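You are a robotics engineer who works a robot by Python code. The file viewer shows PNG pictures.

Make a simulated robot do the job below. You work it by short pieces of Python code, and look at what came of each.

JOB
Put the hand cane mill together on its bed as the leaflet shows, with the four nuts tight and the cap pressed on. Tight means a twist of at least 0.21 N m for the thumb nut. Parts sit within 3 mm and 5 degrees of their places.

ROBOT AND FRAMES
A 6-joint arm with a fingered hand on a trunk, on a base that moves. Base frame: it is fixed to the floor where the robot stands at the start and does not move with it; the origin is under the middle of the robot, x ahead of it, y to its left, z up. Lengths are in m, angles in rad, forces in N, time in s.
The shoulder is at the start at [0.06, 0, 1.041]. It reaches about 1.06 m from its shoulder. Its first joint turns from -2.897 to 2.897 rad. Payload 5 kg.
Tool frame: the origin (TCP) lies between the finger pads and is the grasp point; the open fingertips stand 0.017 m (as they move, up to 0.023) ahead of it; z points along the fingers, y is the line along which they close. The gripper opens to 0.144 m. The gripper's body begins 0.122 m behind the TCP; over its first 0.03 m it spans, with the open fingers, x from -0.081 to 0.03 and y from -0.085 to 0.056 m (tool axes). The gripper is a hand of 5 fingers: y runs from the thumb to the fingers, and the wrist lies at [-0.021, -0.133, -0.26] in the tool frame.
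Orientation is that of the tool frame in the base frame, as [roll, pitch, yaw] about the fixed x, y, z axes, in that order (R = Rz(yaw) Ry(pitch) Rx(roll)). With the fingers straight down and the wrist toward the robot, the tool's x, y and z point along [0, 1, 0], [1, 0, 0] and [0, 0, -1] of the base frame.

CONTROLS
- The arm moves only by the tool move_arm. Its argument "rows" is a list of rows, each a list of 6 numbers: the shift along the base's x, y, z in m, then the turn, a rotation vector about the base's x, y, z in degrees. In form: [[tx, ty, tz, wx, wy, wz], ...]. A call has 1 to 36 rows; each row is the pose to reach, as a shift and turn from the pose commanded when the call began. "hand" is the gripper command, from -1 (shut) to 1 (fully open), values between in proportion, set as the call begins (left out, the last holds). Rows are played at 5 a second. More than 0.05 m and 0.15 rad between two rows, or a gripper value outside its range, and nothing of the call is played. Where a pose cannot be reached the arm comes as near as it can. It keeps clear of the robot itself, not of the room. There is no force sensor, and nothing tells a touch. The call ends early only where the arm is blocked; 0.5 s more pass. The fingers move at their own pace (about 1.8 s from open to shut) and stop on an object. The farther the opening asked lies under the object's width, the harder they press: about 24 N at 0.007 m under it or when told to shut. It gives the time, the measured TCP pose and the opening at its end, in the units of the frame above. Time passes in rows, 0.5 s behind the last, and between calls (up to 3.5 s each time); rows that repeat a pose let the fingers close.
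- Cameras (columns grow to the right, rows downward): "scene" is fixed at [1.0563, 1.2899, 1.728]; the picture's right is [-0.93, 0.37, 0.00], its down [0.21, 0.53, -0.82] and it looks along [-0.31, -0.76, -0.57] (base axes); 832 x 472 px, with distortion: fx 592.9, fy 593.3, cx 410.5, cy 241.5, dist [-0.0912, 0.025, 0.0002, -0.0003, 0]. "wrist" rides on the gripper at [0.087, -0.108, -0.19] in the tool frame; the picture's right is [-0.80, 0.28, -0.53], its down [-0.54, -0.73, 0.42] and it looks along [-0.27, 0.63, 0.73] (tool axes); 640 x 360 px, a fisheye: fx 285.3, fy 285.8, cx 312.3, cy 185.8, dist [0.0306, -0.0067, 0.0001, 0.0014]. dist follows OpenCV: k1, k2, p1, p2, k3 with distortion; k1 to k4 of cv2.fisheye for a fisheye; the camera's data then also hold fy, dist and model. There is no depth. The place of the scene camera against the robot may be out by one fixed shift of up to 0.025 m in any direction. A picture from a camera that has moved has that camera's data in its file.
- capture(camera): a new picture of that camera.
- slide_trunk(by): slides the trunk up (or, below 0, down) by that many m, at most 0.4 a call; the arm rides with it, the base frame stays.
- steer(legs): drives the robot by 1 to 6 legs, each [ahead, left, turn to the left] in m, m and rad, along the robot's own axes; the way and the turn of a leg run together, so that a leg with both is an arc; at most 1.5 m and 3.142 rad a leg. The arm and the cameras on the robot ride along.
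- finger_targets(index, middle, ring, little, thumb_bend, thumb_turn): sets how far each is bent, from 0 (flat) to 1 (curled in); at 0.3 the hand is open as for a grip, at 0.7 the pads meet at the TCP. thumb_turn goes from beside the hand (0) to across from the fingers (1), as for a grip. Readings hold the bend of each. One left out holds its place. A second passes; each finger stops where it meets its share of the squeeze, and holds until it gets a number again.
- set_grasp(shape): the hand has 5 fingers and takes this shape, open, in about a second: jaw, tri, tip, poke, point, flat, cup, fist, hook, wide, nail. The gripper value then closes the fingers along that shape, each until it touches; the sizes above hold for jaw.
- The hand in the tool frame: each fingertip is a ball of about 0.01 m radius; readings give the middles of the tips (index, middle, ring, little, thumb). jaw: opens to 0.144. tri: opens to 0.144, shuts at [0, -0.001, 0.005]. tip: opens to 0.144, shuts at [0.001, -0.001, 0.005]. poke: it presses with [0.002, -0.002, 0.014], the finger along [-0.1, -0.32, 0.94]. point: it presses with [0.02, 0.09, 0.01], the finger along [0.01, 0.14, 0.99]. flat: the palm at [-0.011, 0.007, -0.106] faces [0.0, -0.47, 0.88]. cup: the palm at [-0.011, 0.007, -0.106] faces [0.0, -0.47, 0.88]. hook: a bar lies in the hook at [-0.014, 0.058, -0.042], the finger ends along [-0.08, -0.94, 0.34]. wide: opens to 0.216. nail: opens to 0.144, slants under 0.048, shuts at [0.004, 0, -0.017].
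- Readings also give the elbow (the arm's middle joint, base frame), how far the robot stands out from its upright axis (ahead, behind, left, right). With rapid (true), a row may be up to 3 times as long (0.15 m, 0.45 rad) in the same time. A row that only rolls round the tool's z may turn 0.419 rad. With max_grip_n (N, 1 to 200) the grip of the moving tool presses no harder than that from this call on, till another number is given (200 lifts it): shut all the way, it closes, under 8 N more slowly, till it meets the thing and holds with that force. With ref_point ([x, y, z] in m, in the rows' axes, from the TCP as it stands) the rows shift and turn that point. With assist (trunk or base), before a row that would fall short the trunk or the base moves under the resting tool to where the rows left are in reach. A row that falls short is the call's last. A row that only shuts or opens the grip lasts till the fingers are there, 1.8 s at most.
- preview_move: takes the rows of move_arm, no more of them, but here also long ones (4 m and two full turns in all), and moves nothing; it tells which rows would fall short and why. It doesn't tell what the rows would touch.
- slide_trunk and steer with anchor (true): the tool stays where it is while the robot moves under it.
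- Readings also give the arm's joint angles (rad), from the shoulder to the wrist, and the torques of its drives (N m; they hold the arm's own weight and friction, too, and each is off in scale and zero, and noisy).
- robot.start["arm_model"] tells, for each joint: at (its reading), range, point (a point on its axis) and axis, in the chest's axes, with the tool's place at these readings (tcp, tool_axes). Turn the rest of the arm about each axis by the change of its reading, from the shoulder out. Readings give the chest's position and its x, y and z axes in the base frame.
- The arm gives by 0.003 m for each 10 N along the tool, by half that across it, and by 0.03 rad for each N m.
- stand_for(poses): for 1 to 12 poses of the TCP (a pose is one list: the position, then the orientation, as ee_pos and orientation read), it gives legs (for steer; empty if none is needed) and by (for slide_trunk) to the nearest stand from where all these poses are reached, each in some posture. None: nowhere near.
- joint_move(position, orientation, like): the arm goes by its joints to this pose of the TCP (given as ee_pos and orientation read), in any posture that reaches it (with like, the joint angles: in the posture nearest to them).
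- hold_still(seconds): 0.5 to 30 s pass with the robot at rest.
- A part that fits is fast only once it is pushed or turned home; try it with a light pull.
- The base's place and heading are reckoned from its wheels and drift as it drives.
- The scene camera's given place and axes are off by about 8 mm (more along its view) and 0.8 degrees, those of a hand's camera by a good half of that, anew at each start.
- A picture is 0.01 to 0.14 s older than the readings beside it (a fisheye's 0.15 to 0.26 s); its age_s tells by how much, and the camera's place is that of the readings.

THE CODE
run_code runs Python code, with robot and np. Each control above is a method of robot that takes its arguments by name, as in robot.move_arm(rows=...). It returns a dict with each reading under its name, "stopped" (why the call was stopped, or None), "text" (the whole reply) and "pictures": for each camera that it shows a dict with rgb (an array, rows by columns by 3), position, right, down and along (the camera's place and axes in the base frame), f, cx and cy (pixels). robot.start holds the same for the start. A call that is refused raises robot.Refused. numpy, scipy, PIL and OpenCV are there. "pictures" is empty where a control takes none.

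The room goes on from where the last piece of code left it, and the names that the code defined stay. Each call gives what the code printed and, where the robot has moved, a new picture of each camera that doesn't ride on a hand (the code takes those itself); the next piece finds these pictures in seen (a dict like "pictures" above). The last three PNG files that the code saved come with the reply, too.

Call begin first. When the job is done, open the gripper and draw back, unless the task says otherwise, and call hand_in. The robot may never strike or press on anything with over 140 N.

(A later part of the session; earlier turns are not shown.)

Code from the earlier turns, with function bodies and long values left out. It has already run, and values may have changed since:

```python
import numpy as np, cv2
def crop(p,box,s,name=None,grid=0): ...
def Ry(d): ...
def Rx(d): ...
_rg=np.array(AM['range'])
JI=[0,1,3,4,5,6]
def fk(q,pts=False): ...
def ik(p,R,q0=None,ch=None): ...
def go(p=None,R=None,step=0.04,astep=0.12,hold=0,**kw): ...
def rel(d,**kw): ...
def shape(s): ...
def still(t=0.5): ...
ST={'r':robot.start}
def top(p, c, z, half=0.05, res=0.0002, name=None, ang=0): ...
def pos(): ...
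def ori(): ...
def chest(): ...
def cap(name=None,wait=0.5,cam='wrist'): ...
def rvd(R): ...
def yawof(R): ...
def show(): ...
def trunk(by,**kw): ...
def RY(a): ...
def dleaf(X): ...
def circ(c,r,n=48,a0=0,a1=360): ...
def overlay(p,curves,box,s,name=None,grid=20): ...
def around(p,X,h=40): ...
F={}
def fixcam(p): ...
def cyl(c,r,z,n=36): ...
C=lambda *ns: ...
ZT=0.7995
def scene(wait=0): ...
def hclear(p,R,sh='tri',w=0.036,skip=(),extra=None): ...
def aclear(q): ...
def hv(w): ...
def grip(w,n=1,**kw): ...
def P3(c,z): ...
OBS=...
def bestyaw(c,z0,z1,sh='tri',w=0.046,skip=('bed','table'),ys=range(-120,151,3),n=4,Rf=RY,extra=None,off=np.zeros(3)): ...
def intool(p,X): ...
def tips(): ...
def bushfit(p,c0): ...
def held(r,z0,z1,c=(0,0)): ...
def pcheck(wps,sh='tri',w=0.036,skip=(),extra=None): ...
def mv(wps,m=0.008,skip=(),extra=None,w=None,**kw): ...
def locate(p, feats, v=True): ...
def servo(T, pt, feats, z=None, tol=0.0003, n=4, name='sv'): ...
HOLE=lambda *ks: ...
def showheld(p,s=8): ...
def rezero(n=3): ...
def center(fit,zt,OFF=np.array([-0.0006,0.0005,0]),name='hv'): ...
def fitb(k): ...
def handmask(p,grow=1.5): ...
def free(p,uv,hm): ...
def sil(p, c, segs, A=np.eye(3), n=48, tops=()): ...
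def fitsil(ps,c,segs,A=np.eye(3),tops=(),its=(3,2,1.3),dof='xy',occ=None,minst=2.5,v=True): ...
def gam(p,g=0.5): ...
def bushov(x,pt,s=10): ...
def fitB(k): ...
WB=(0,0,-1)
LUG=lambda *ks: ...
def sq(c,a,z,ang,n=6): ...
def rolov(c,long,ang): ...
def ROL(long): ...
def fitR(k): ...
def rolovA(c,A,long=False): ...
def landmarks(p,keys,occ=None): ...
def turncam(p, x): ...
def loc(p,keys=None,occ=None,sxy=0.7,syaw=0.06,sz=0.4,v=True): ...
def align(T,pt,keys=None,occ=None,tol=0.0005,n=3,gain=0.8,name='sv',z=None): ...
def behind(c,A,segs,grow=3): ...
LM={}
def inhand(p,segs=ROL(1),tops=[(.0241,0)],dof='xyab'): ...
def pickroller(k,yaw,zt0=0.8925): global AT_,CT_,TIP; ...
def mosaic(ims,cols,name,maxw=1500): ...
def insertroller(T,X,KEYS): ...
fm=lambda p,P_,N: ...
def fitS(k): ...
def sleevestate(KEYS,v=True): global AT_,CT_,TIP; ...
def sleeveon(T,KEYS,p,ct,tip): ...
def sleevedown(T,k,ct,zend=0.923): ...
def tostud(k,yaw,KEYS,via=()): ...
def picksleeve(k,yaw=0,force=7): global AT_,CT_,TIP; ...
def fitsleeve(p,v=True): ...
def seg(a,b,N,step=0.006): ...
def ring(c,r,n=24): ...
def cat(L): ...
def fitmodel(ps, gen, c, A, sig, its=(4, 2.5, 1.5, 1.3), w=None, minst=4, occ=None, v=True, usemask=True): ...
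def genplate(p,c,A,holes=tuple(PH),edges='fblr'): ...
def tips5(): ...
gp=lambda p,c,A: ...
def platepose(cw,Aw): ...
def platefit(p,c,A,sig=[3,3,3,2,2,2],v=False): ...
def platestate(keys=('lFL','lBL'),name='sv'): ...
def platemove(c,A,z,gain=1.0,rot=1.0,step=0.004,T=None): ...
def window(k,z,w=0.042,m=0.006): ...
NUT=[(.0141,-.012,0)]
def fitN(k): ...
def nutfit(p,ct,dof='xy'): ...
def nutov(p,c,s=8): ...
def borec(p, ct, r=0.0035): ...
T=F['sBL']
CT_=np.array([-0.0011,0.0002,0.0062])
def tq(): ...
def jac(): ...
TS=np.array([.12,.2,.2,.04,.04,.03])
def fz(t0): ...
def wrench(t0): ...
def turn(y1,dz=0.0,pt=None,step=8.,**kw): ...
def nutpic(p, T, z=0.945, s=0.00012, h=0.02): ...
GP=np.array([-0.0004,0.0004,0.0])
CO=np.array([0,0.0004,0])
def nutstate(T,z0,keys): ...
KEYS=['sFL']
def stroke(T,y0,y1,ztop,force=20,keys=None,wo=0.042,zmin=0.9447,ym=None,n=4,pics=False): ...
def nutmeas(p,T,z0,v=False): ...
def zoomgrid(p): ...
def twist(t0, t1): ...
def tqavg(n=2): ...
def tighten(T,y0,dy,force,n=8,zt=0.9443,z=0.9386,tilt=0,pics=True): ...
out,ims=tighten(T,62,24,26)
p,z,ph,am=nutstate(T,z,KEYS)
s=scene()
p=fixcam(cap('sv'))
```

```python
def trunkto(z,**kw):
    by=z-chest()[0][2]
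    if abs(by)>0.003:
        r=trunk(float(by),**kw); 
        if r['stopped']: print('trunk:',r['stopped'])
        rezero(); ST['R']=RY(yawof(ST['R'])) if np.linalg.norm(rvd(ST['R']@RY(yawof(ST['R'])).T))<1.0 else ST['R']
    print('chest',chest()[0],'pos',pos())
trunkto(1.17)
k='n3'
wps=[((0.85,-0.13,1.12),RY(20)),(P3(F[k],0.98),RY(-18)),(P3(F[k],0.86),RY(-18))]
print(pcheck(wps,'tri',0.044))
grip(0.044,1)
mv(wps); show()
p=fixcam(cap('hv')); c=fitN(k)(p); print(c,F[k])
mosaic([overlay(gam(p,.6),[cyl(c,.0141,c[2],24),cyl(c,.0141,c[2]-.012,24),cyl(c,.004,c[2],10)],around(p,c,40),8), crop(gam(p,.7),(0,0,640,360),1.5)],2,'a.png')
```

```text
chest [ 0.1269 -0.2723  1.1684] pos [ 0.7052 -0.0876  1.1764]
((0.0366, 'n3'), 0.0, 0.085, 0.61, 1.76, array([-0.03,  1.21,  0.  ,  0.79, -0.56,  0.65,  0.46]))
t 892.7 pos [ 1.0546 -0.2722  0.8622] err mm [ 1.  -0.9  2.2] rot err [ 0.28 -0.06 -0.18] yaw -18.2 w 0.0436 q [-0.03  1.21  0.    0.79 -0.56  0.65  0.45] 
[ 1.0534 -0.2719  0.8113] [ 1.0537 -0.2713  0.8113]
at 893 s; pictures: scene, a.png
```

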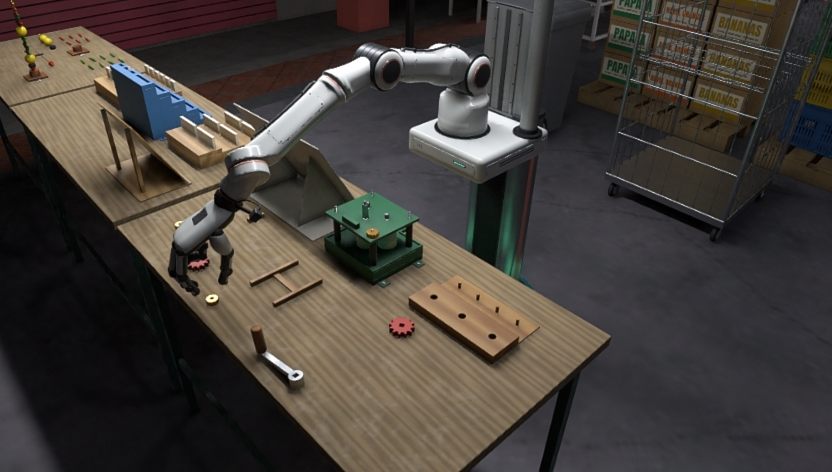

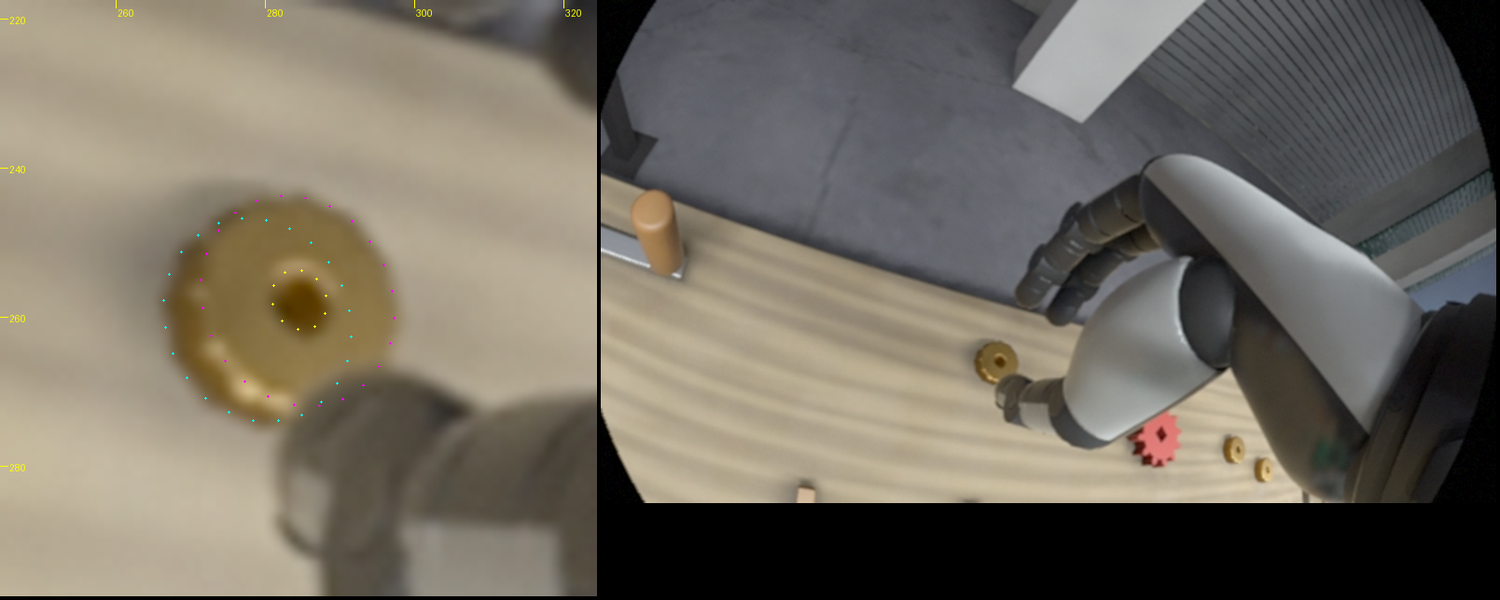

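```python
OFFN=np.array([-0.0002,0.0008,0])
def picknut(k):
    for zt in (0.832,ZT+0.0183):
        p,c,d=center(fitN(k),zt,OFFN); F[k]=c; rel(d,step=0.008)
    p,c,d=center(fitN(k),ZT+0.0183,OFFN)
    if np.linalg.norm(d)>0.0009: rel(d*0.8,step=0.008); p,c,d=center(fitN(k),ZT+0.0183,OFFN)
    im0=nutov(p,c)
    grip(0,1,max_grip_n=7); still(0.5); print(ST['r']['width'],tips())
    rel([0,0,0.03],step=0.008); OBS.pop(k,None)
    p=fixcam(cap('hv')); c,cb,pts=nutfit(p,CT_); print(ST['r']['width'],tips())
    mosaic([im0,nutov(p,c)],2,'a.png'); return intool(p,c)
ct=picknut('n3'); show()
```

```text
part [ 1.0533 -0.2724  0.8113] in tool [-1.1 -0.4 48.8] move [ -1.2  -0.3 -28.1]
  part [ 1.0542 -0.2736  0.8113] in tool [-0.4  3.2 21.9] move [  2.2  -0.9 -15.4]
  part [ 1.0535 -0.2728  0.8113] in tool [-0.6 -0.2  6. ] move [-1.  -0.   0.5]
  part [ 1.054  -0.2718  0.8113] in tool [-0.1  0.8  5.9] move [0.  0.1 0.6]
0.0195 [[13.2, 17.4, 5.8], [-13.2, 19.1, 6.2], [0.3, -26.4, 5.0]]
  nut in tool [-0.93 -1.4   6.2 ] bore [-1.36 -1.82  6.2 ] 0.14 0.69
0.0181 [[13.8, 16.1, 6.2], [-12.5, 17.6, 6.1], [0.4, -23.6, 4.0]]
t 901.2 pos [ 1.0529 -0.2719  0.8479] err mm [-0.9  0.6  1. ] rot err [ 0.24 -0.18 -0.18] yaw -18.2 w 0.0181 q [-0.03  1.23  0.    0.79 -0.56  0.62  0.48]
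at 901 s; pictures: scene, a.png
```

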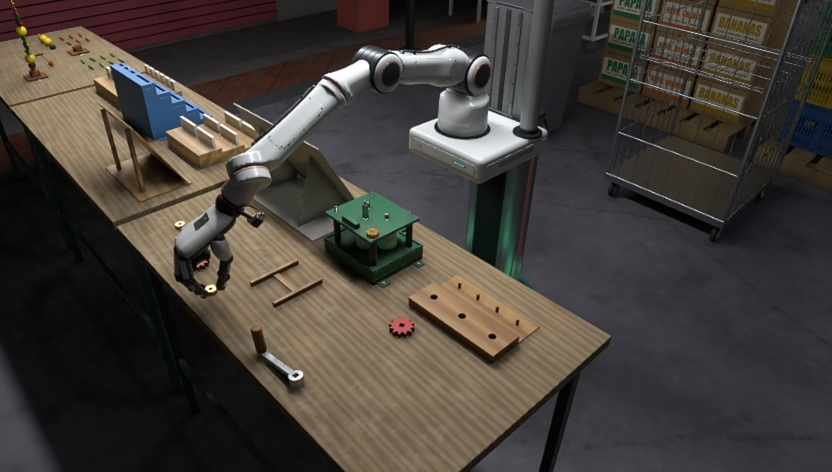

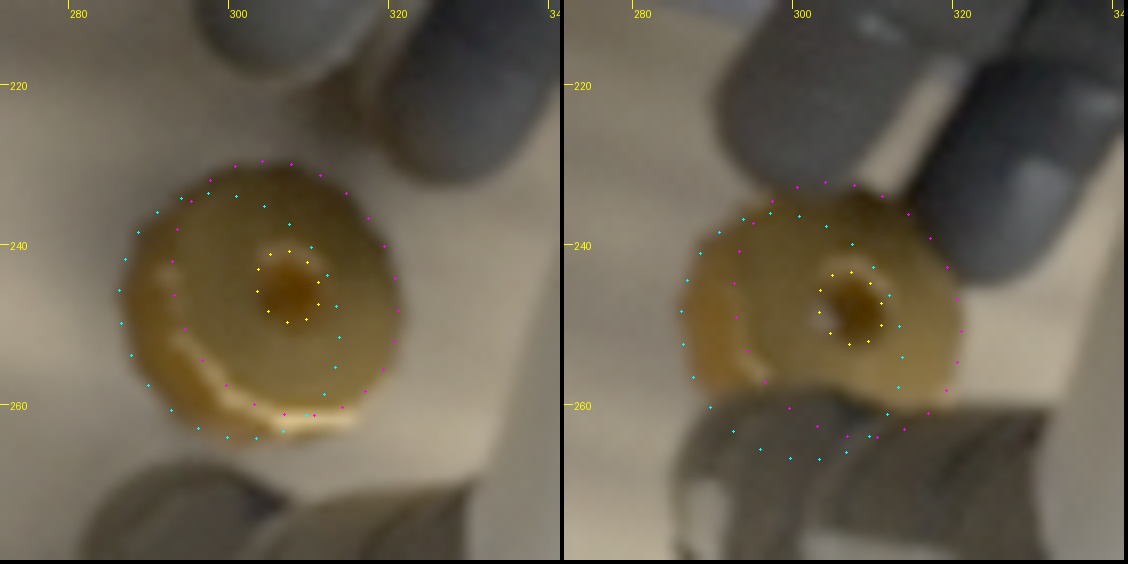

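```python
still(1.0)
p=fixcam(cap('hv')); s=scene(); print(ST['r']['width'],tips())
c0=p['tp']+p['tR']@ct
c,A,pts=fitsil(p,c0,NUT,tops=[(.004,0)],dof='xyab'); print(intool(p,c)*1e3, rvd(ST['R'].T@A@ST['R']))
c2,A2,pts2=fitsil([p,s],c0,NUT,tops=[(.004,0)],dof='xyzab'); print(intool(p,c2)*1e3)
def cylA(c,A,r,z,n=24): return circ([0,0,z],r,n)[0]@A.T+c
mosaic([overlay(gam(p,.6),[cylA(c,A,.0141,0),cylA(c,A,.0141,-.012),cylA(c,A,.004,0,10)],(272,210,342,280),8),crop(gam(p,.6),(272,210,342,280),8),crop(gam(s,.6),around(s,c0,20),14)],3,'a.png',1700)
```

```text
0.0181 [[13.8, 16.1, 6.2], [-12.5, 17.6, 6.1], [0.4, -23.6, 4.0]]
  fit [ 1.0503 -0.2721  0.841 ] tilt [-1.1 -9.4] res 0.17 n 33
[-1.1113 -2.1594  6.197 ] [-9.2398  1.8495 -0.154 ]
  fit [ 1.051  -0.2725  0.8403] tilt [-0.4 -5.2] res 0.24 n 98
[-1.3037 -1.4051  6.8486]
at 903 s; pictures: scene, a.png
```

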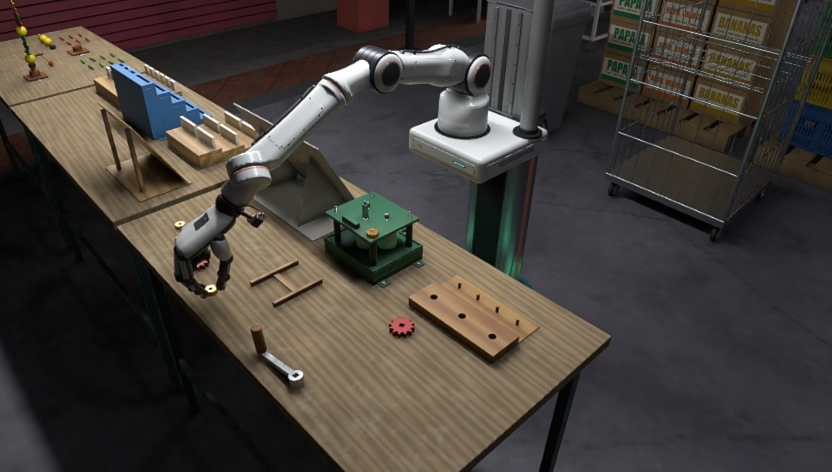

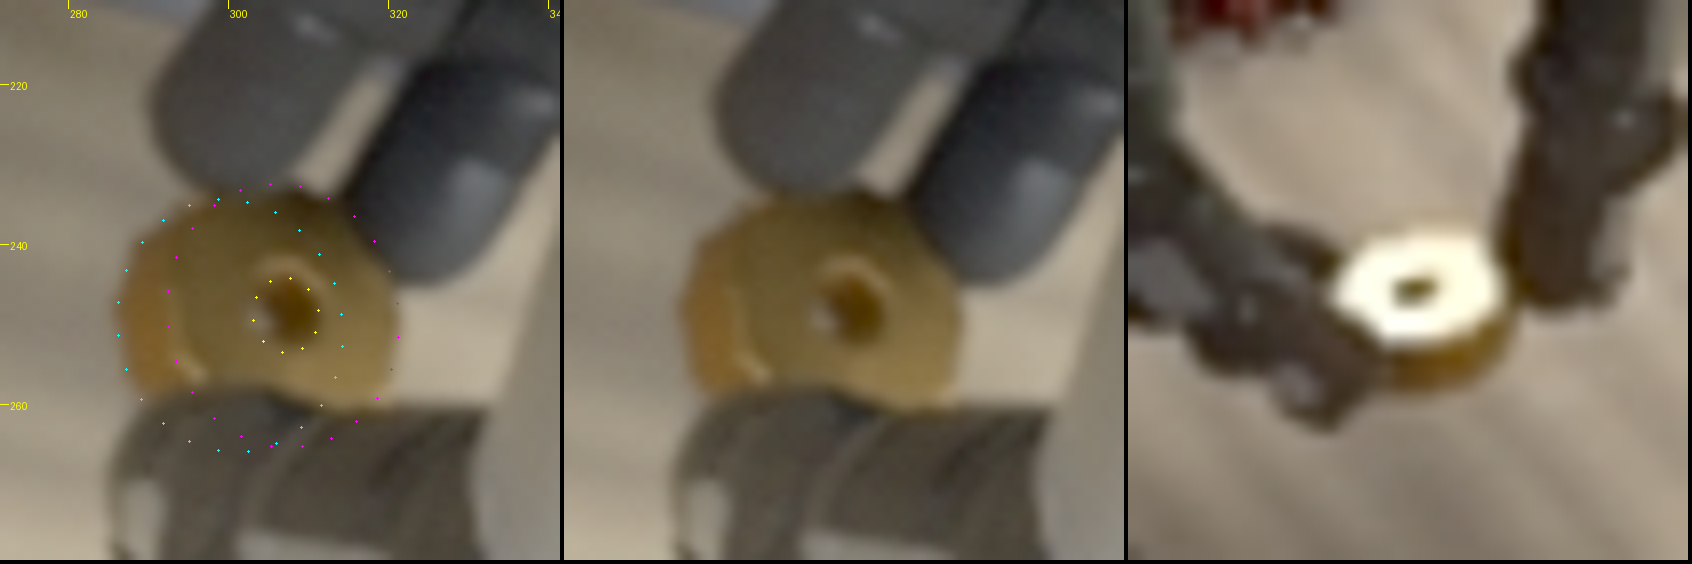

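```python
wps=[(P3(F['n3'],0.98),RY(-18)),((0.85,-0.13,1.14),RY(-10)),((0.62,-0.14,1.20),RY(-10))]
print(pcheck(wps,'tri',0.02))
mv(wps,step=0.03); trunkto(0.99); show(); print(tips())
V=[]
for y in (-10,-60,-110):
    wps=[(np.array([0.56,-0.19,1.0]),RY(y))]; print(pcheck(wps,'tri',0.02)); mv(wps,step=0.02,astep=0.1)
    p=loc(fixcam(cap('sv'))); s=scene(); V.append((p,s))
    c0=p['tp']+p['tR']@ct
    c,A,pts=fitsil(p,c0,NUT,tops=[(.004,0)],dof='xyab'); print(intool(p,c)*1e3, rvd(ST['R'].T@A@ST['R']),tips())
mosaic([crop(gam(p,.6),(272,210,342,280),7) for p,s in V]+[crop(gam(s,.6),around(s,p['tp']+p['tR']@ct,20),12.25) for p,s in V],3,'a.png',1700)
```

```text
((0.0442, 'table'), 0.0, 0.086, 0.65, 2.14, array([-0.44, -0.34,  0.  ,  2.14, -0.74,  0.99,  0.57]))
chest [ 0.124  -0.2721  0.9948] pos [ 0.6188 -0.1398  1.0233]
t 911.9 pos [ 0.6188 -0.1398  1.0233] err mm [-0.1 -0.2  0.2] rot err [-0.01 -0.03  0.01] yaw -10.1 w 0.0179 q [-0.43 -0.34  0.    2.14 -0.74  0.98  0.57] 
[[13.8, 16.1, 6.2], [-11.6, 17.9, 4.9], [0.4, -24.2, 4.4]]
((0.0382, 'RCs'), 0.0, 0.224, 0.94, 2.36, array([-0.35, -0.55,  0.  ,  2.36, -0.68,  0.94,  0.48]))
  loc [ 0.34  0.29 -0.76  0.01  0.01  0.02] {'lFL': 0.14, 'sFL': 0.24, 'sBL': 0.13, 'sFR': 2.12}
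  fit [ 0.5594 -0.1901  0.9928] tilt [-4.2 -5.2] res 0.23 n 34
[-0.1973 -1.2606  6.1989] [-5.834  -3.1967  0.0328] [[13.8, 16.1, 6.2], [-12.6, 17.3, 6.7], [1.4, -23.5, 5.3]]
((0.043, 'sFR'), 0.0, 0.231, 1.01, 2.34, array([-0.58, -0.27,  0.  ,  2.15, -1.15,  1.62,  1.31]))
  loc [-0.23  0.37  0.14  0.06 -0.01 -0.  ] {'lFL': 0.1, 'sFL': 0.11, 'lBL': 0.44, 'sBL': 0.03, 'sBR': 0.25}
  fit [ 0.5586 -0.1902  0.9941] tilt [ 1.7 -0.4] res 0.42 n 39
[-1.4086 -0.8064  6.2004] [1.2907 1.2005 0.0286] [[13.8, 16.1, 6.2], [-12.6, 17.3, 6.7], [-0.6, -24.3, 3.8]]
((0.0431, 'sFR'), 0.0, 0.224, 1.7, 2.11, array([-0.5 ,  0.04,  0.  ,  1.84, -1.19,  2.19,  1.67]))
  loc [ 0.07 -0.82 -0.15 -0.   -0.   -0.04] {'sBL': 0.08, 'sFR': 0.15, 'sBR': 0.07}
  fit [ 0.5611 -0.1875  0.9934] tilt [-5.2  4.9] res 0.16 n 32
[-0.6129 -1.5707  6.2   ] [-6.51   -2.8168 -0.0061] [[12.4, 14.4, 6.8], [-12.6, 17.3, 6.7], [-0.1, -23.8, 5.4]]
at 920 s; pictures: scene, a.png
```

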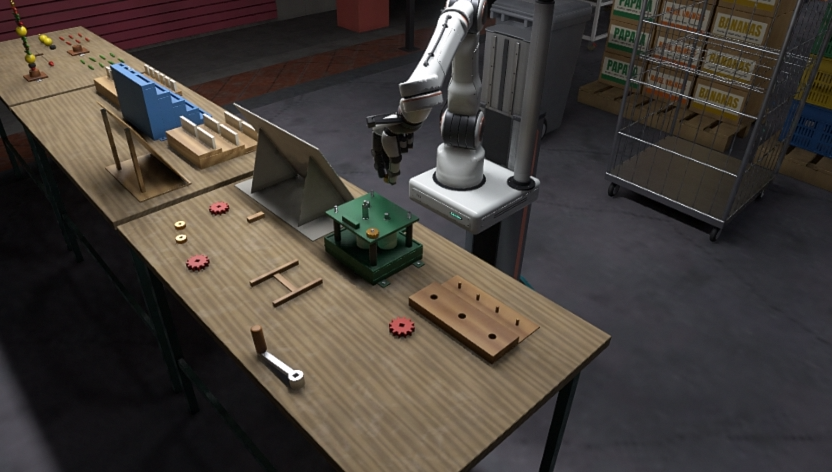

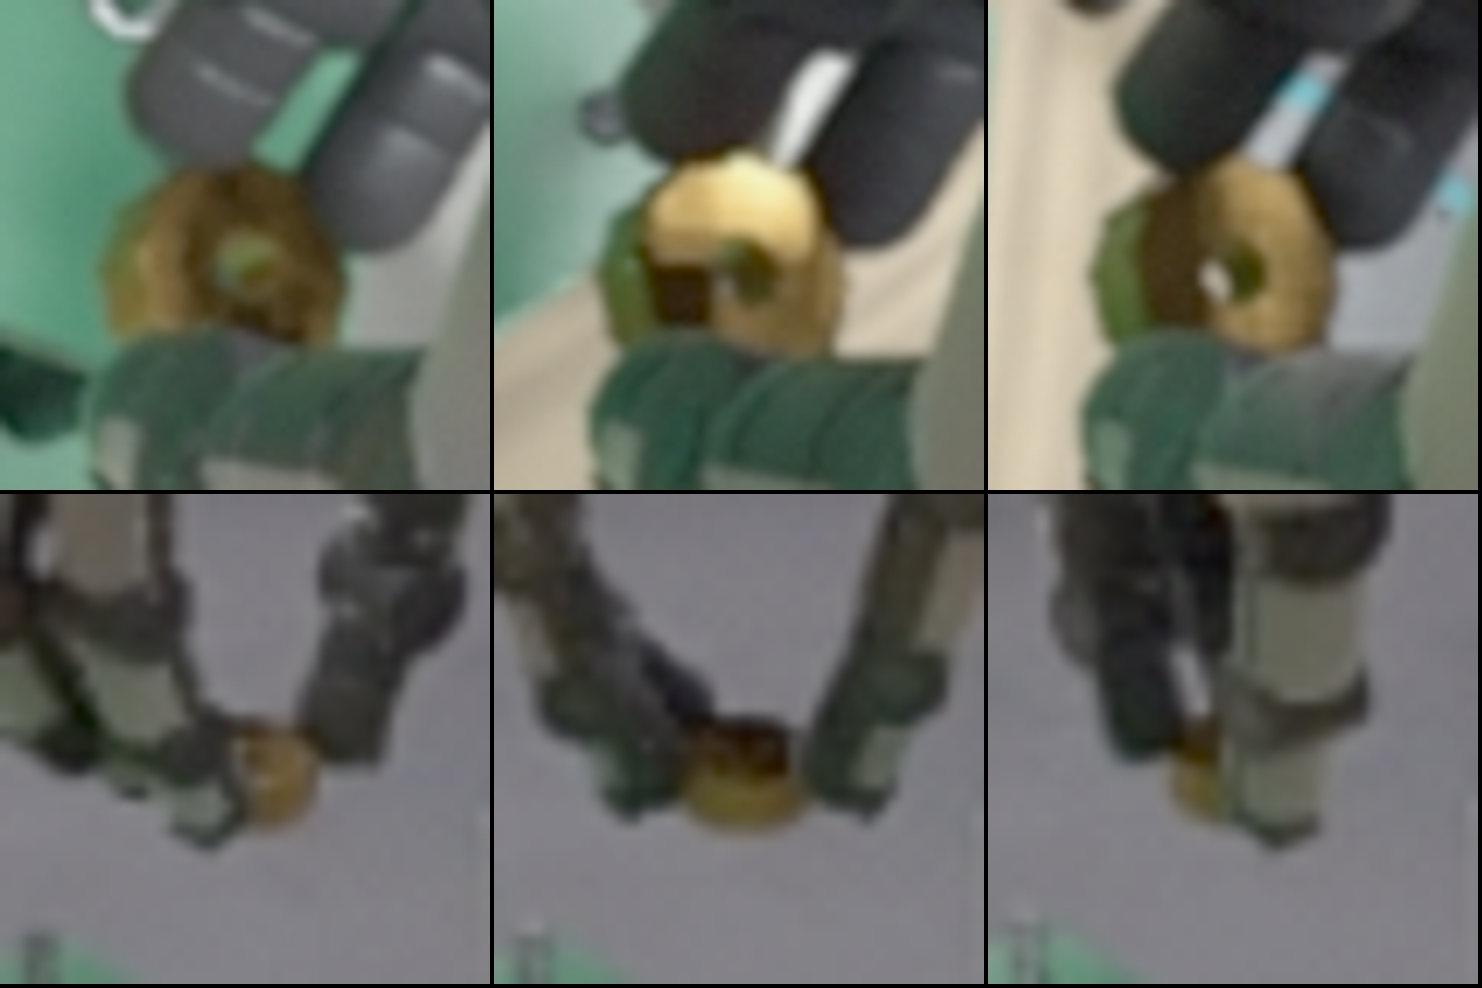

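```python
k='sFR'; T=F[k].copy(); print(T, LM[k][0]); T=LM[k][0].copy()
TILT=Rx(4.5)@Ry(1.0); cb_=np.array([-0.001,-0.0003,0.0182])   # bottom of the bore, in the tool
R=RY(-12)@TILT
wps=[(np.array([0.57,-0.21,1.0]),RY(-12)),(P3(T,0.965)-R@cb_,R),(P3(T,0.947)-R@cb_,R)]
print(pcheck(wps,'tri',0.02)); mv(wps,m=0.004,step=0.015)
KEYS=['lFL','sFL','lFR','lBR','sBR','lBL']
p,X=align(T,cb_,KEYS,z=0.9455)
c0=p['tp']+p['tR']@ct
c,A,pts=fitsil(p,c0,NUT,tops=[(.004,0)],dof='xyab'); print('bottom',c-A[:,2]*0.012,'T',T,tips())
s=scene()
mosaic([overlay(gam(p,.6),[cylA(c,A,.0141,0),cylA(c,A,.0141,-.012),cyl(T,.004,T[2],10)],(262,210,342,290),7),crop(gam(s,.6),around(s,T,20),14),crop(gam(p,.7),(0,0,640,360),1.5)],2,'a.png',1700)
```

```text
[ 0.5842 -0.2303  0.9428] [ 0.5842 -0.2303  0.9428]
((0.0146, 'sFR'), 0.0, 0.164, 0.83, 2.34, array([-0.15, -0.43,  0.  ,  2.33, -0.49,  0.83,  0.3 ]))
  loc [ 0.91 -0.45  0.1  -0.05 -0.01  0.06] {'lFL': 0.17, 'sFL': 0.06, 'sBR': 0.39}
  point [ 0.5848 -0.2309  0.9467] off mm [-0.59  0.62 -1.23]
  loc [ 0.6  -0.45  0.01 -0.03 -0.   -0.01] {'lFL': 0.15, 'sFL': 0.06}
  point [ 0.5846 -0.2304  0.9461] off mm [-0.42  0.14 -0.65]
  fit [ 0.5842 -0.23    0.9582] tilt [-2.8 -0.8] res 0.26 n 31
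bottom [ 0.5844 -0.2306  0.9462] T [ 0.5842 -0.2303  0.9428] [[12.8, 15.8, 5.6], [-12.6, 19.8, 5.3], [1.2, -23.5, 3.6]]
at 925 s; pictures: scene, a.png
```

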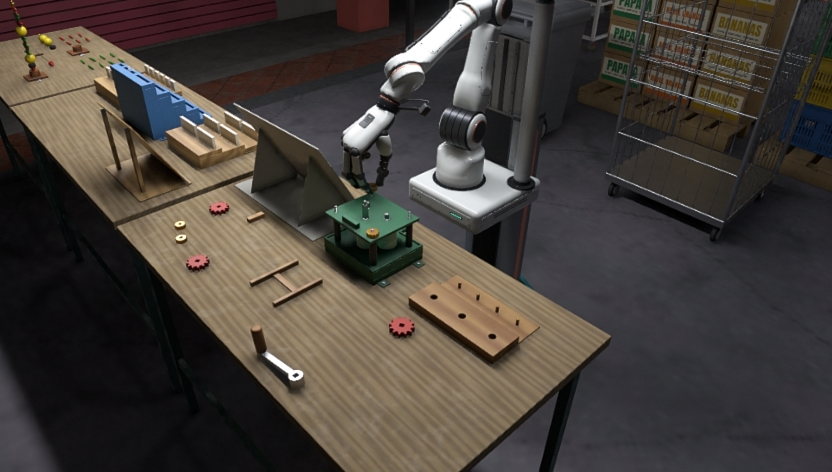

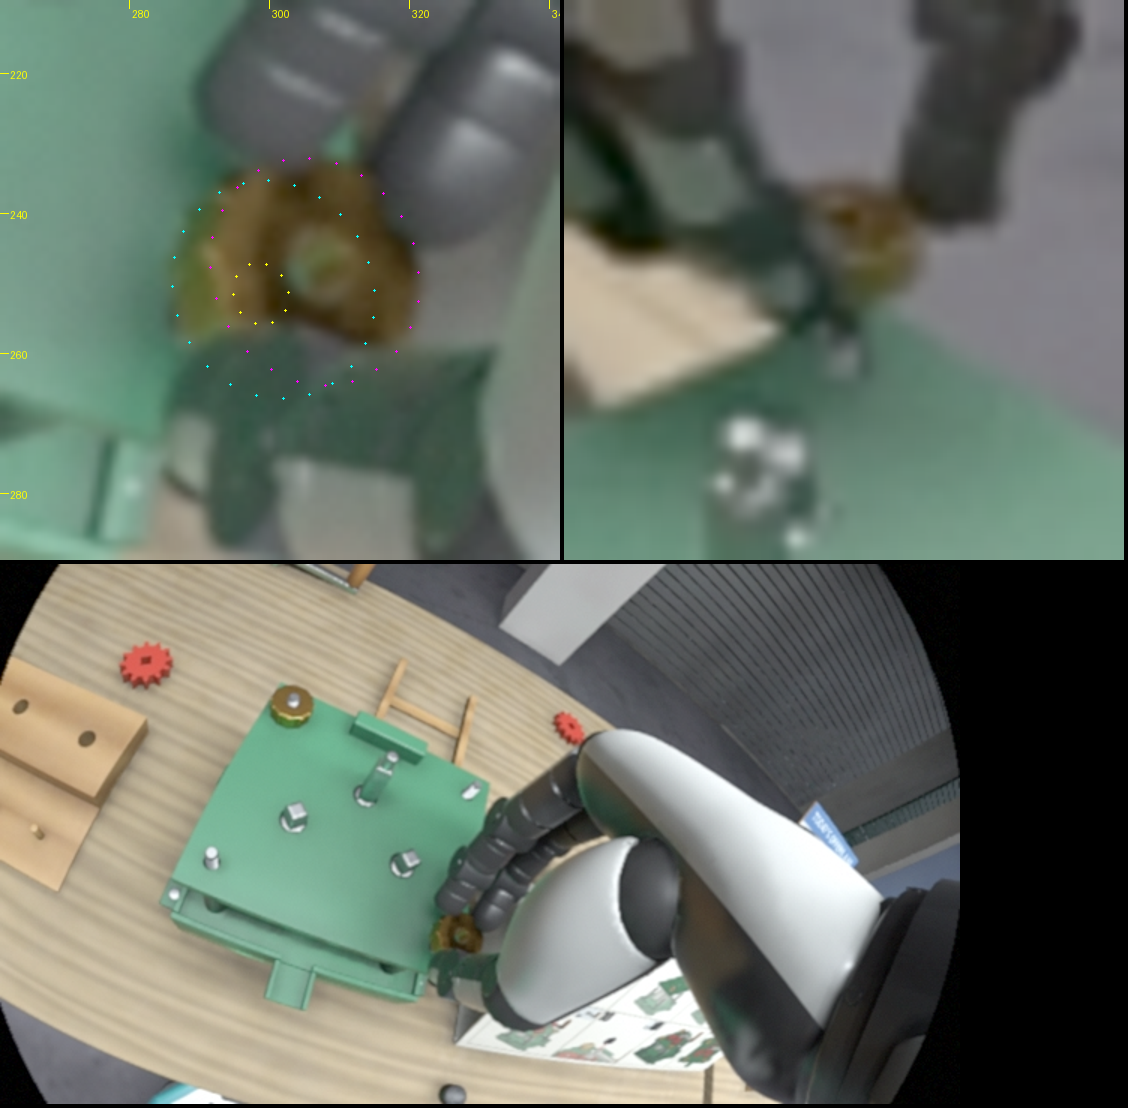

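```python
def lower(n,dz,pt,fmax=3.,keys=None,pic=None):
    rel([0,0,-0.0003]); t0=tqavg(); ims=[]
    for i in range(n):
        rel([0,0,-dz]); f=fz(t0); X=pos()+ori()@pt
        print('  pt',X,'f %.1f'%f,tips())
        if pic: ims.append(pic())
        if f>fmax:
            still(0.5); f=fz(t0); print('   again %.1f'%f)
            if f>fmax: break
    return f,ims
f,ims=lower(9,0.0018,cb_,pic=lambda:crop(gam(fixcam(cap('sv',wait=0)),.6),(272,210,342,280),5))
mosaic(ims,5,'a.png',1750)
```

```text
pt [ 0.585  -0.2299  0.9445] f -0.2 [[12.8, 15.8, 5.6], [-12.6, 19.8, 5.3], [1.2, -23.5, 3.6]]
  pt [ 0.5839 -0.231   0.9415] f -0.2 [[12.8, 15.8, 5.6], [-12.6, 19.8, 5.3], [1.2, -23.5, 3.6]]
  pt [ 0.5843 -0.2302  0.941 ] f -0.2 [[12.8, 15.8, 5.6], [-12.6, 19.8, 5.3], [1.2, -23.5, 3.6]]
  pt [ 0.5841 -0.2294  0.9385] f 0.4 [[12.8, 15.8, 5.6], [-12.6, 19.8, 5.3], [1.2, -23.5, 3.6]]
  pt [ 0.5841 -0.2316  0.9367] f -0.3 [[12.8, 15.8, 5.6], [-12.6, 19.8, 5.3], [1.2, -23.5, 3.6]]
  pt [ 0.5848 -0.2306  0.9348] f -0.1 [[12.8, 15.8, 5.6], [-12.6, 19.8, 5.3], [1.2, -23.5, 3.6]]
  pt [ 0.5838 -0.2295  0.9338] f -0.5 [[12.8, 15.8, 5.6], [-12.6, 19.8, 5.3], [1.2, -23.5, 3.6]]
  pt [ 0.5843 -0.2299  0.931 ] f 0.5 [[12.8, 15.8, 5.6], [-12.6, 19.8, 5.3], [1.1, -23.2, 4.2]]
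  pt [ 0.5845 -0.2301  0.9306] f 2.7 [[12.8, 15.8, 5.6], [-12.6, 17.8, 5.3], [0.6, -24.8, 4.3]]
at 931 s; pictures: scene, a.png
```

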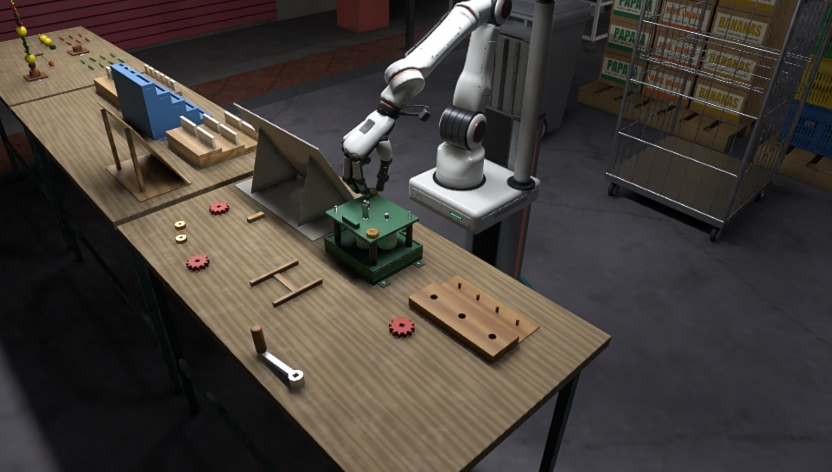

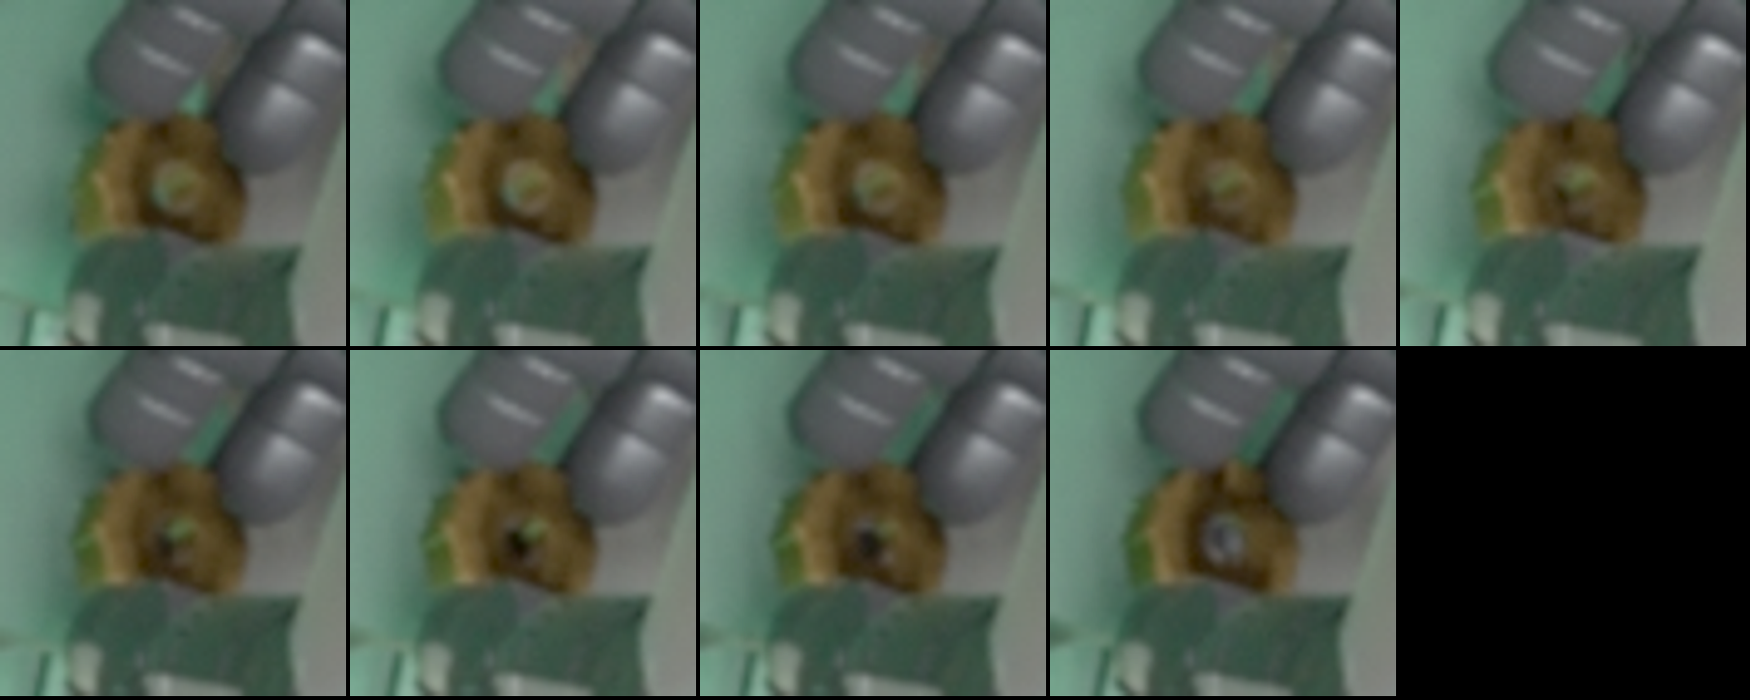

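```python
OBS['nFR']=('c',T.copy(),0.0145,0.92,0.945)
t0=tqavg(); ims=[]
for y in (-40,-68,-95,-118):
    turn(y,-0.0001,pt=cb_,step=6); print(y,'t6 %.2f'%tq()[6],tips()); ims.append(crop(gam(fixcam(cap('sv',wait=0)),.6),(272,210,342,280),5))
grip(0.042,3); rel([0,0,0.004])
print(window('sFR',0.9447))
go(P3(T,0.954),RY(-115)); turn(-60,pt=GP)
KEYS=['lFL','sFL','lFR','lBR','sBR','lBL']
p,z,ph,am=nutstate(T,0.9445,KEYS); print(z,ph,am)
ims.append(top(gam(p,.6),T,z,0.021,0.00012)); mosaic(ims,5,'a.png',1750)
```

```text
-40 t6 0.03 [[12.8, 15.7, 5.7], [-11.4, 20.1, 5.4], [0.6, -24.8, 4.3]]
-68 t6 0.06 [[12.8, 15.7, 5.7], [-13.0, 17.9, 5.9], [0.6, -24.8, 4.3]]
-95 t6 0.11 [[12.6, 16.5, 6.3], [-13.0, 17.9, 5.9], [1.1, -22.9, 4.5]]
-118 t6 -0.02 [[12.7, 15.4, 6.0], [-13.0, 17.9, 5.9], [1.1, -22.9, 4.5]]
[(-200, -160, 'RRs'), (-125, -5, 'RRs'), (80, 200, '')]
0.9471262904205731 4.682946043170332 0.28638973628276493
at 942 s; pictures: scene, a.png
```

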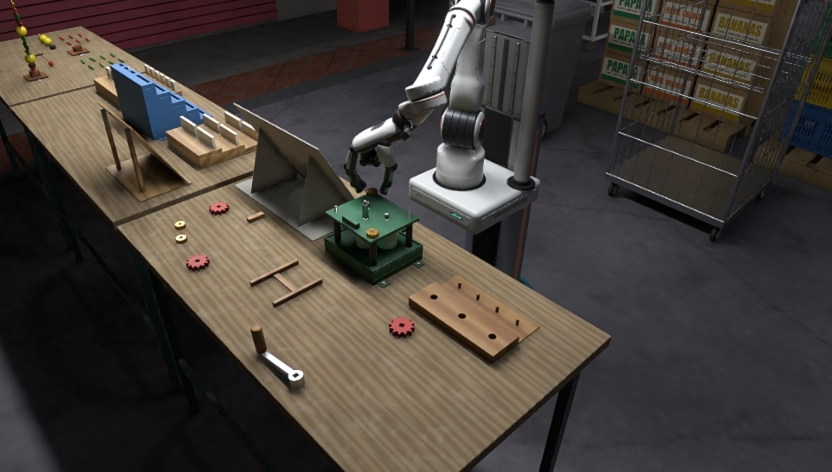

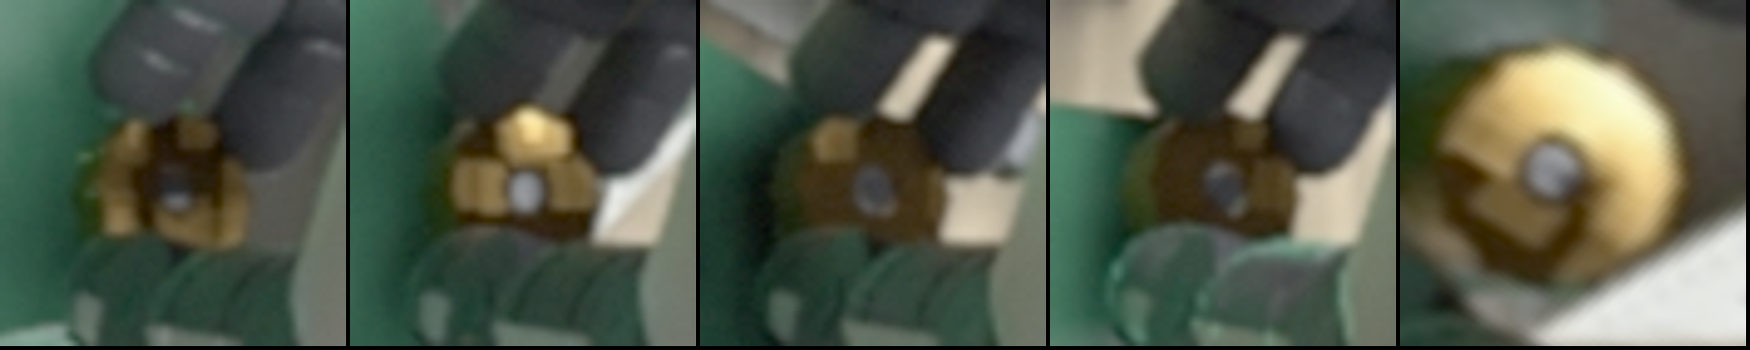

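```python
ims=[]; zt=0.9445; TURN={'sFR':106}
for i in range(5):
    p,z,ph,L,_=stroke(T,-10,-118,zt,force=15,keys=KEYS,n=2,ym=-20); zt-=0.00043; TURN['sFR']+=108
    ims.append(top(gam(p,.6),T,zt,0.021,0.00012))
    if np.abs(L).max()>0.3: break
mosaic(ims,5,'a.png',1750); print(zt,TURN)
```

```text
top 0.9414 phase 6.0 (0.29) | t6 open 0.10 0.13 held [0.05 0.07 0.11] [[11.4, 17.0, 5.4], [-13.3, 17.8, 6.6], [0.4, -22.1, 4.3]]
top 0.9420 phase 23.2 (0.27) | t6 open 0.14 0.08 held [0.09 0.07 0.02] [[12.9, 16.2, 6.3], [-13.0, 19.0, 4.4], [0.3, -21.4, 3.8]]
top 0.9410 phase 5.5 (0.29) | t6 open 0.17 0.14 held [0.05 0.08 0.  ] [[11.5, 17.2, 6.3], [-12.0, 19.5, 5.6], [1.8, -22.0, 3.8]]
   (stud top not fitted)
top 0.9414 phase 16.6 (0.22) | t6 open 0.19 0.10 held [0.09 0.13 0.07] [[12.1, 18.2, 6.8], [-13.1, 18.5, 5.3], [-0.4, -21.5, 3.8]]
top 0.9398 phase 0.3 (0.24) | t6 open 0.13 0.12 held [ 0.06 -0.04 -0.06] [[13.1, 16.8, 5.6], [-11.5, 19.8, 5.5], [-0.3, -22.0, 4.0]]
0.9423499999999998 {'sFR': 646}
at 1011 s; pictures: scene, a.png
```

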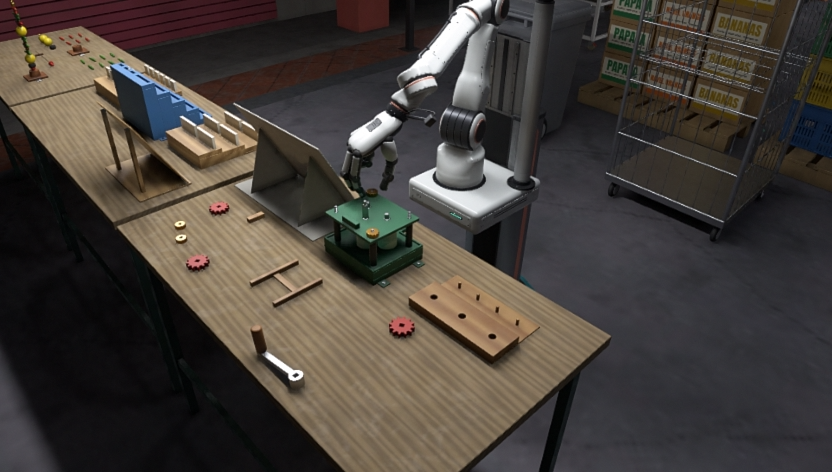

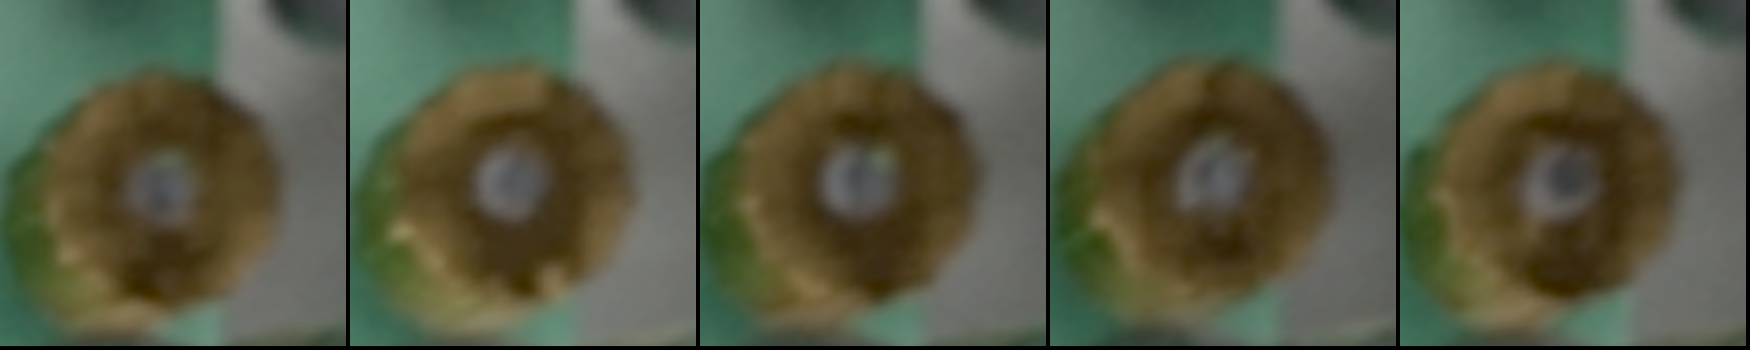

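```python
ims=[]; zt=0.9408; ph0=ph
for i in range(6):
    p,z,ph,L,_=stroke(T,-10,-118,zt,force=15,keys=KEYS,n=3,ym=-20); zt=max(0.9386,zt-0.00043); TURN['sFR']+=108
    d=(ph-ph0+108+15)%30-15; ph0=ph; print('   slip mod 30: %.1f'%d)
    ims.append(top(gam(p,.6),T,zt,0.021,0.00012))
    if np.abs(L).max()>0.24: break
mosaic(ims,5,'a.png',1750); print(zt,TURN)
```

```text
top 0.9406 phase 17.3 (0.12) | t6 open 0.16 0.13 held [0.2  0.   0.02 0.09] [[13.2, 18.8, 4.7], [-11.8, 19.6, 6.4], [0.1, -22.3, 4.2]]
   slip mod 30: 4.9
top 0.9404 phase 28.7 (0.22) | t6 open 0.17 0.12 held [0.08 0.08 0.01 0.09] [[13.1, 17.8, 5.5], [-11.6, 20.0, 4.7], [1.0, -20.9, 4.2]]
   slip mod 30: -0.5
top 0.9394 phase 13.2 (0.12) | t6 open 0.18 0.14 held [ 0.13 -0.02 -0.06 -0.07] [[13.1, 17.4, 5.9], [-12.4, 20.0, 5.6], [-1.5, -21.9, 3.6]]
   slip mod 30: 2.4
top 0.9394 phase 29.7 (0.18) | t6 open 0.15 0.10 held [ 0.03  0.07 -0.04 -0.02] [[13.4, 19.7, 5.7], [-12.0, 18.2, 6.4], [0.1, -23.1, 4.0]]
   slip mod 30: 4.6
   (stud top not fitted)
top 0.9362 phase 10.0 (0.12) | t6 open 0.15 0.14 held [ 0.13  0.02  0.02 -0.05] [[11.7, 18.1, 5.8], [-12.4, 19.9, 6.1], [1.6, -20.6, 4.1]]
   slip mod 30: -1.8
   (stud top not fitted)
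top 0.9350 phase 18.8 (0.16) | t6 open 0.18 0.11 held [-0.01 -0.05 -0.04 -0.09] [[11.7, 17.8, 5.5], [-12.2, 20.3, 6.1], [0.3, -22.1, 3.6]]
   slip mod 30: -3.2
0.9386 {'sFR': 1294}
at 1097 s; pictures: scene, a.png
```

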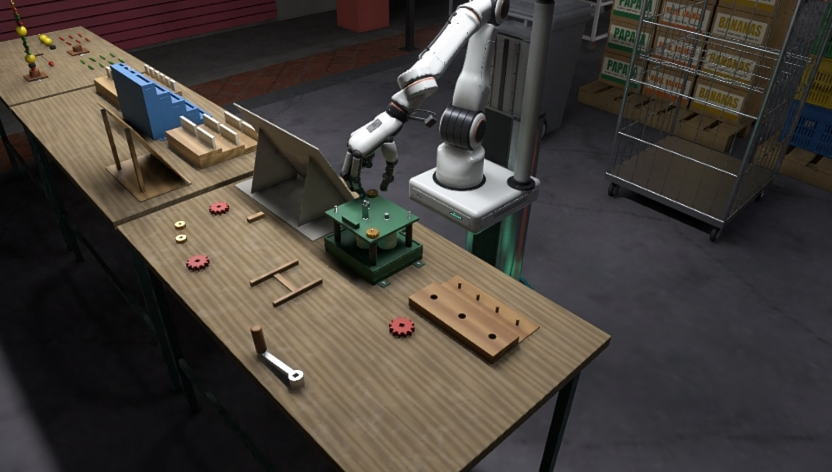

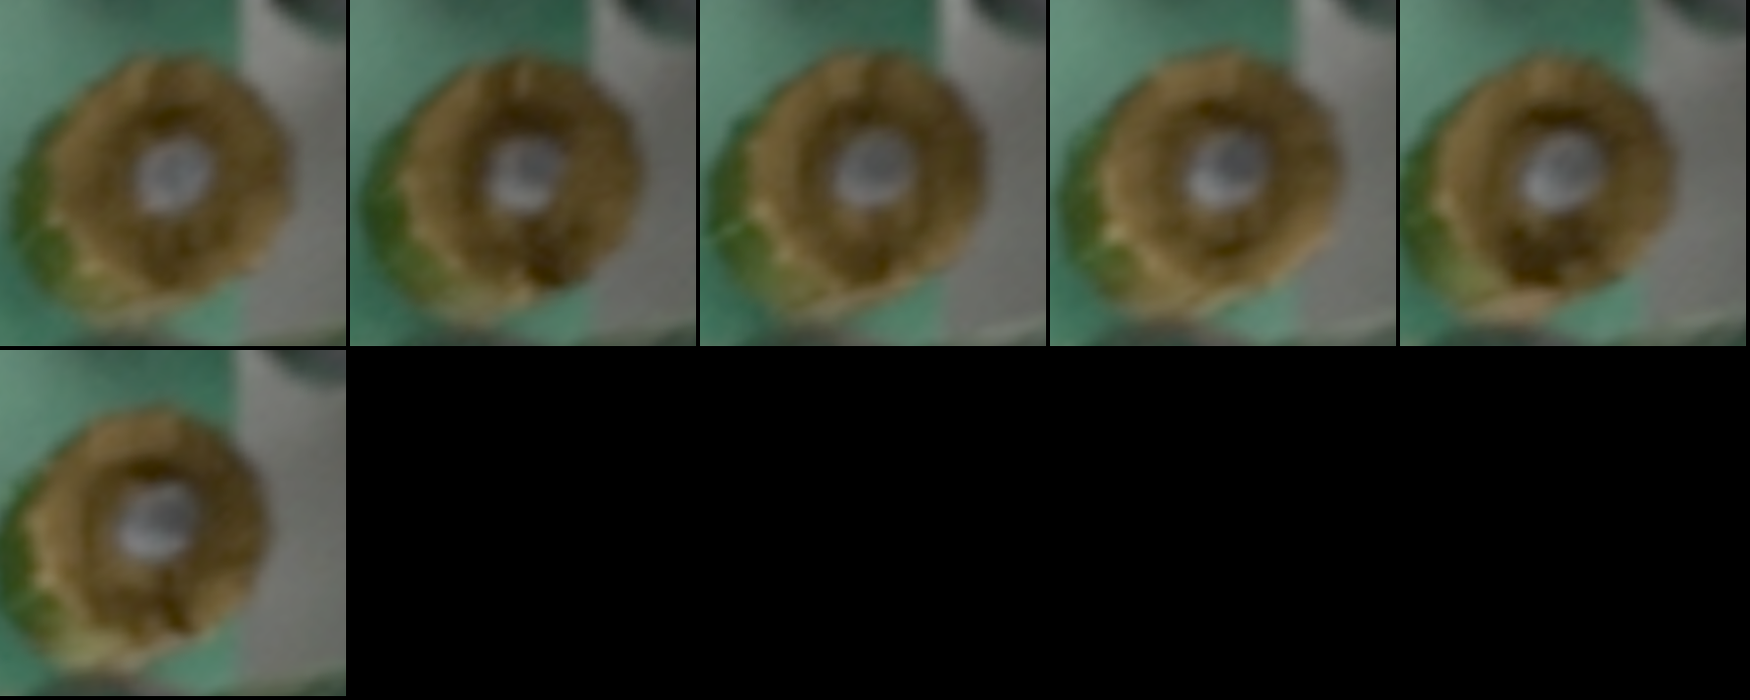

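```python
BASE={}
def npose(T,y,dz=0,zt=0.9443): return (P3(T,zt+dz)-RY(y)@GP+CO,RY(y))
def baseline(k,T,y0,y1):
    ys=np.linspace(y0,y1,int(abs(y0-y1)/4)+1); turn(y0+3,pt=GP); go(*npose(T,y0+3,0.003),step=0.006); B=[]
    for y in ys: go(*npose(T,y,0.003)); B.append(tq())
    B=np.array(B); deg=2 if abs(y0-y1)<45 else 3 if abs(y0-y1)<75 else 4
    C_=[np.polyfit(ys-y0,B[:,j],deg) for j in range(7)]
    print('baseline rms',np.array([np.std(B[:,j]-np.polyval(C_[j],ys-y0)) for j in range(7)]).round(3))
    BASE[k]=lambda y:np.array([np.polyval(c,y-y0) for c in C_])
def screw(k,T,y0,y1,force=26,goal=0.42,big=9.,small=3.,pics=0):
    turn(y0,pt=GP,step=8.5); go(*npose(T,y0,0.003),step=0.006); go(*npose(T,y0)); grip(0,1,max_grip_n=force); still(0.5)
    y=y0; out=[]; tw=0; ims=[]; why='end'
    while y>y1+0.1:
        y=max(y1,y-(big if tw<0.2 else small)); go(*npose(T,y),astep=0.08)
        w,sd=twist(BASE[k](y),tq()); tw=-w[5]
        if tw>0.2: still(0.5); w2,sd=twist(BASE[k](y),tq()); tw=(tw-w2[5])/2; w=(w+w2)/2
        ft=tips(); out.append((y,tw))
        if tw>0.2 or y==y1: print('  %.0f twist %.2f+-%.2f'%(y,tw,sd),'F',w[:3].round(1),ft)
        if pics and (tw>0.2 or y==y1): ims.append(top(gam(fixcam(cap('sv',wait=0)),.6),T,0.9386,0.021,0.00014))
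        if ft[2][1]>-17.5 or abs(ft[2][0])>6.5: why='thumb slips'; break
        if len(out)>1 and (out[-1][1]+out[-2][1])/2>=goal: why='goal'; break
    grip(0.042,3); rel([0,0,0.005])
    print(why,'turned %.0f'%(y0-y),np.round([o[1] for o in out],2)); TURN[k]=TURN.get(k,0)+y0-y
    return why,out,ims
baseline('sFR',T,-10,-118)
why,out,ims=screw('sFR',T,-10,-118,force=20,pics=1)
if ims: mosaic(ims,5,'a.png',1750)
```

```text
baseline rms [0.287 0.202 0.068 0.133 0.068 0.061 0.031]
  -118 twist 0.03+-0.05 F [-0.1  2.1  0.4] [[12.4, 18.9, 6.8], [-12.1, 18.1, 4.7], [-0.5, -20.8, 3.4]]
end turned 108 [ 0.01  0.03  0.01 -0.04  0.03  0.03 -0.07  0.08  0.08  0.08 -0.02  0.03]
at 1132 s; pictures: scene, a.png
```

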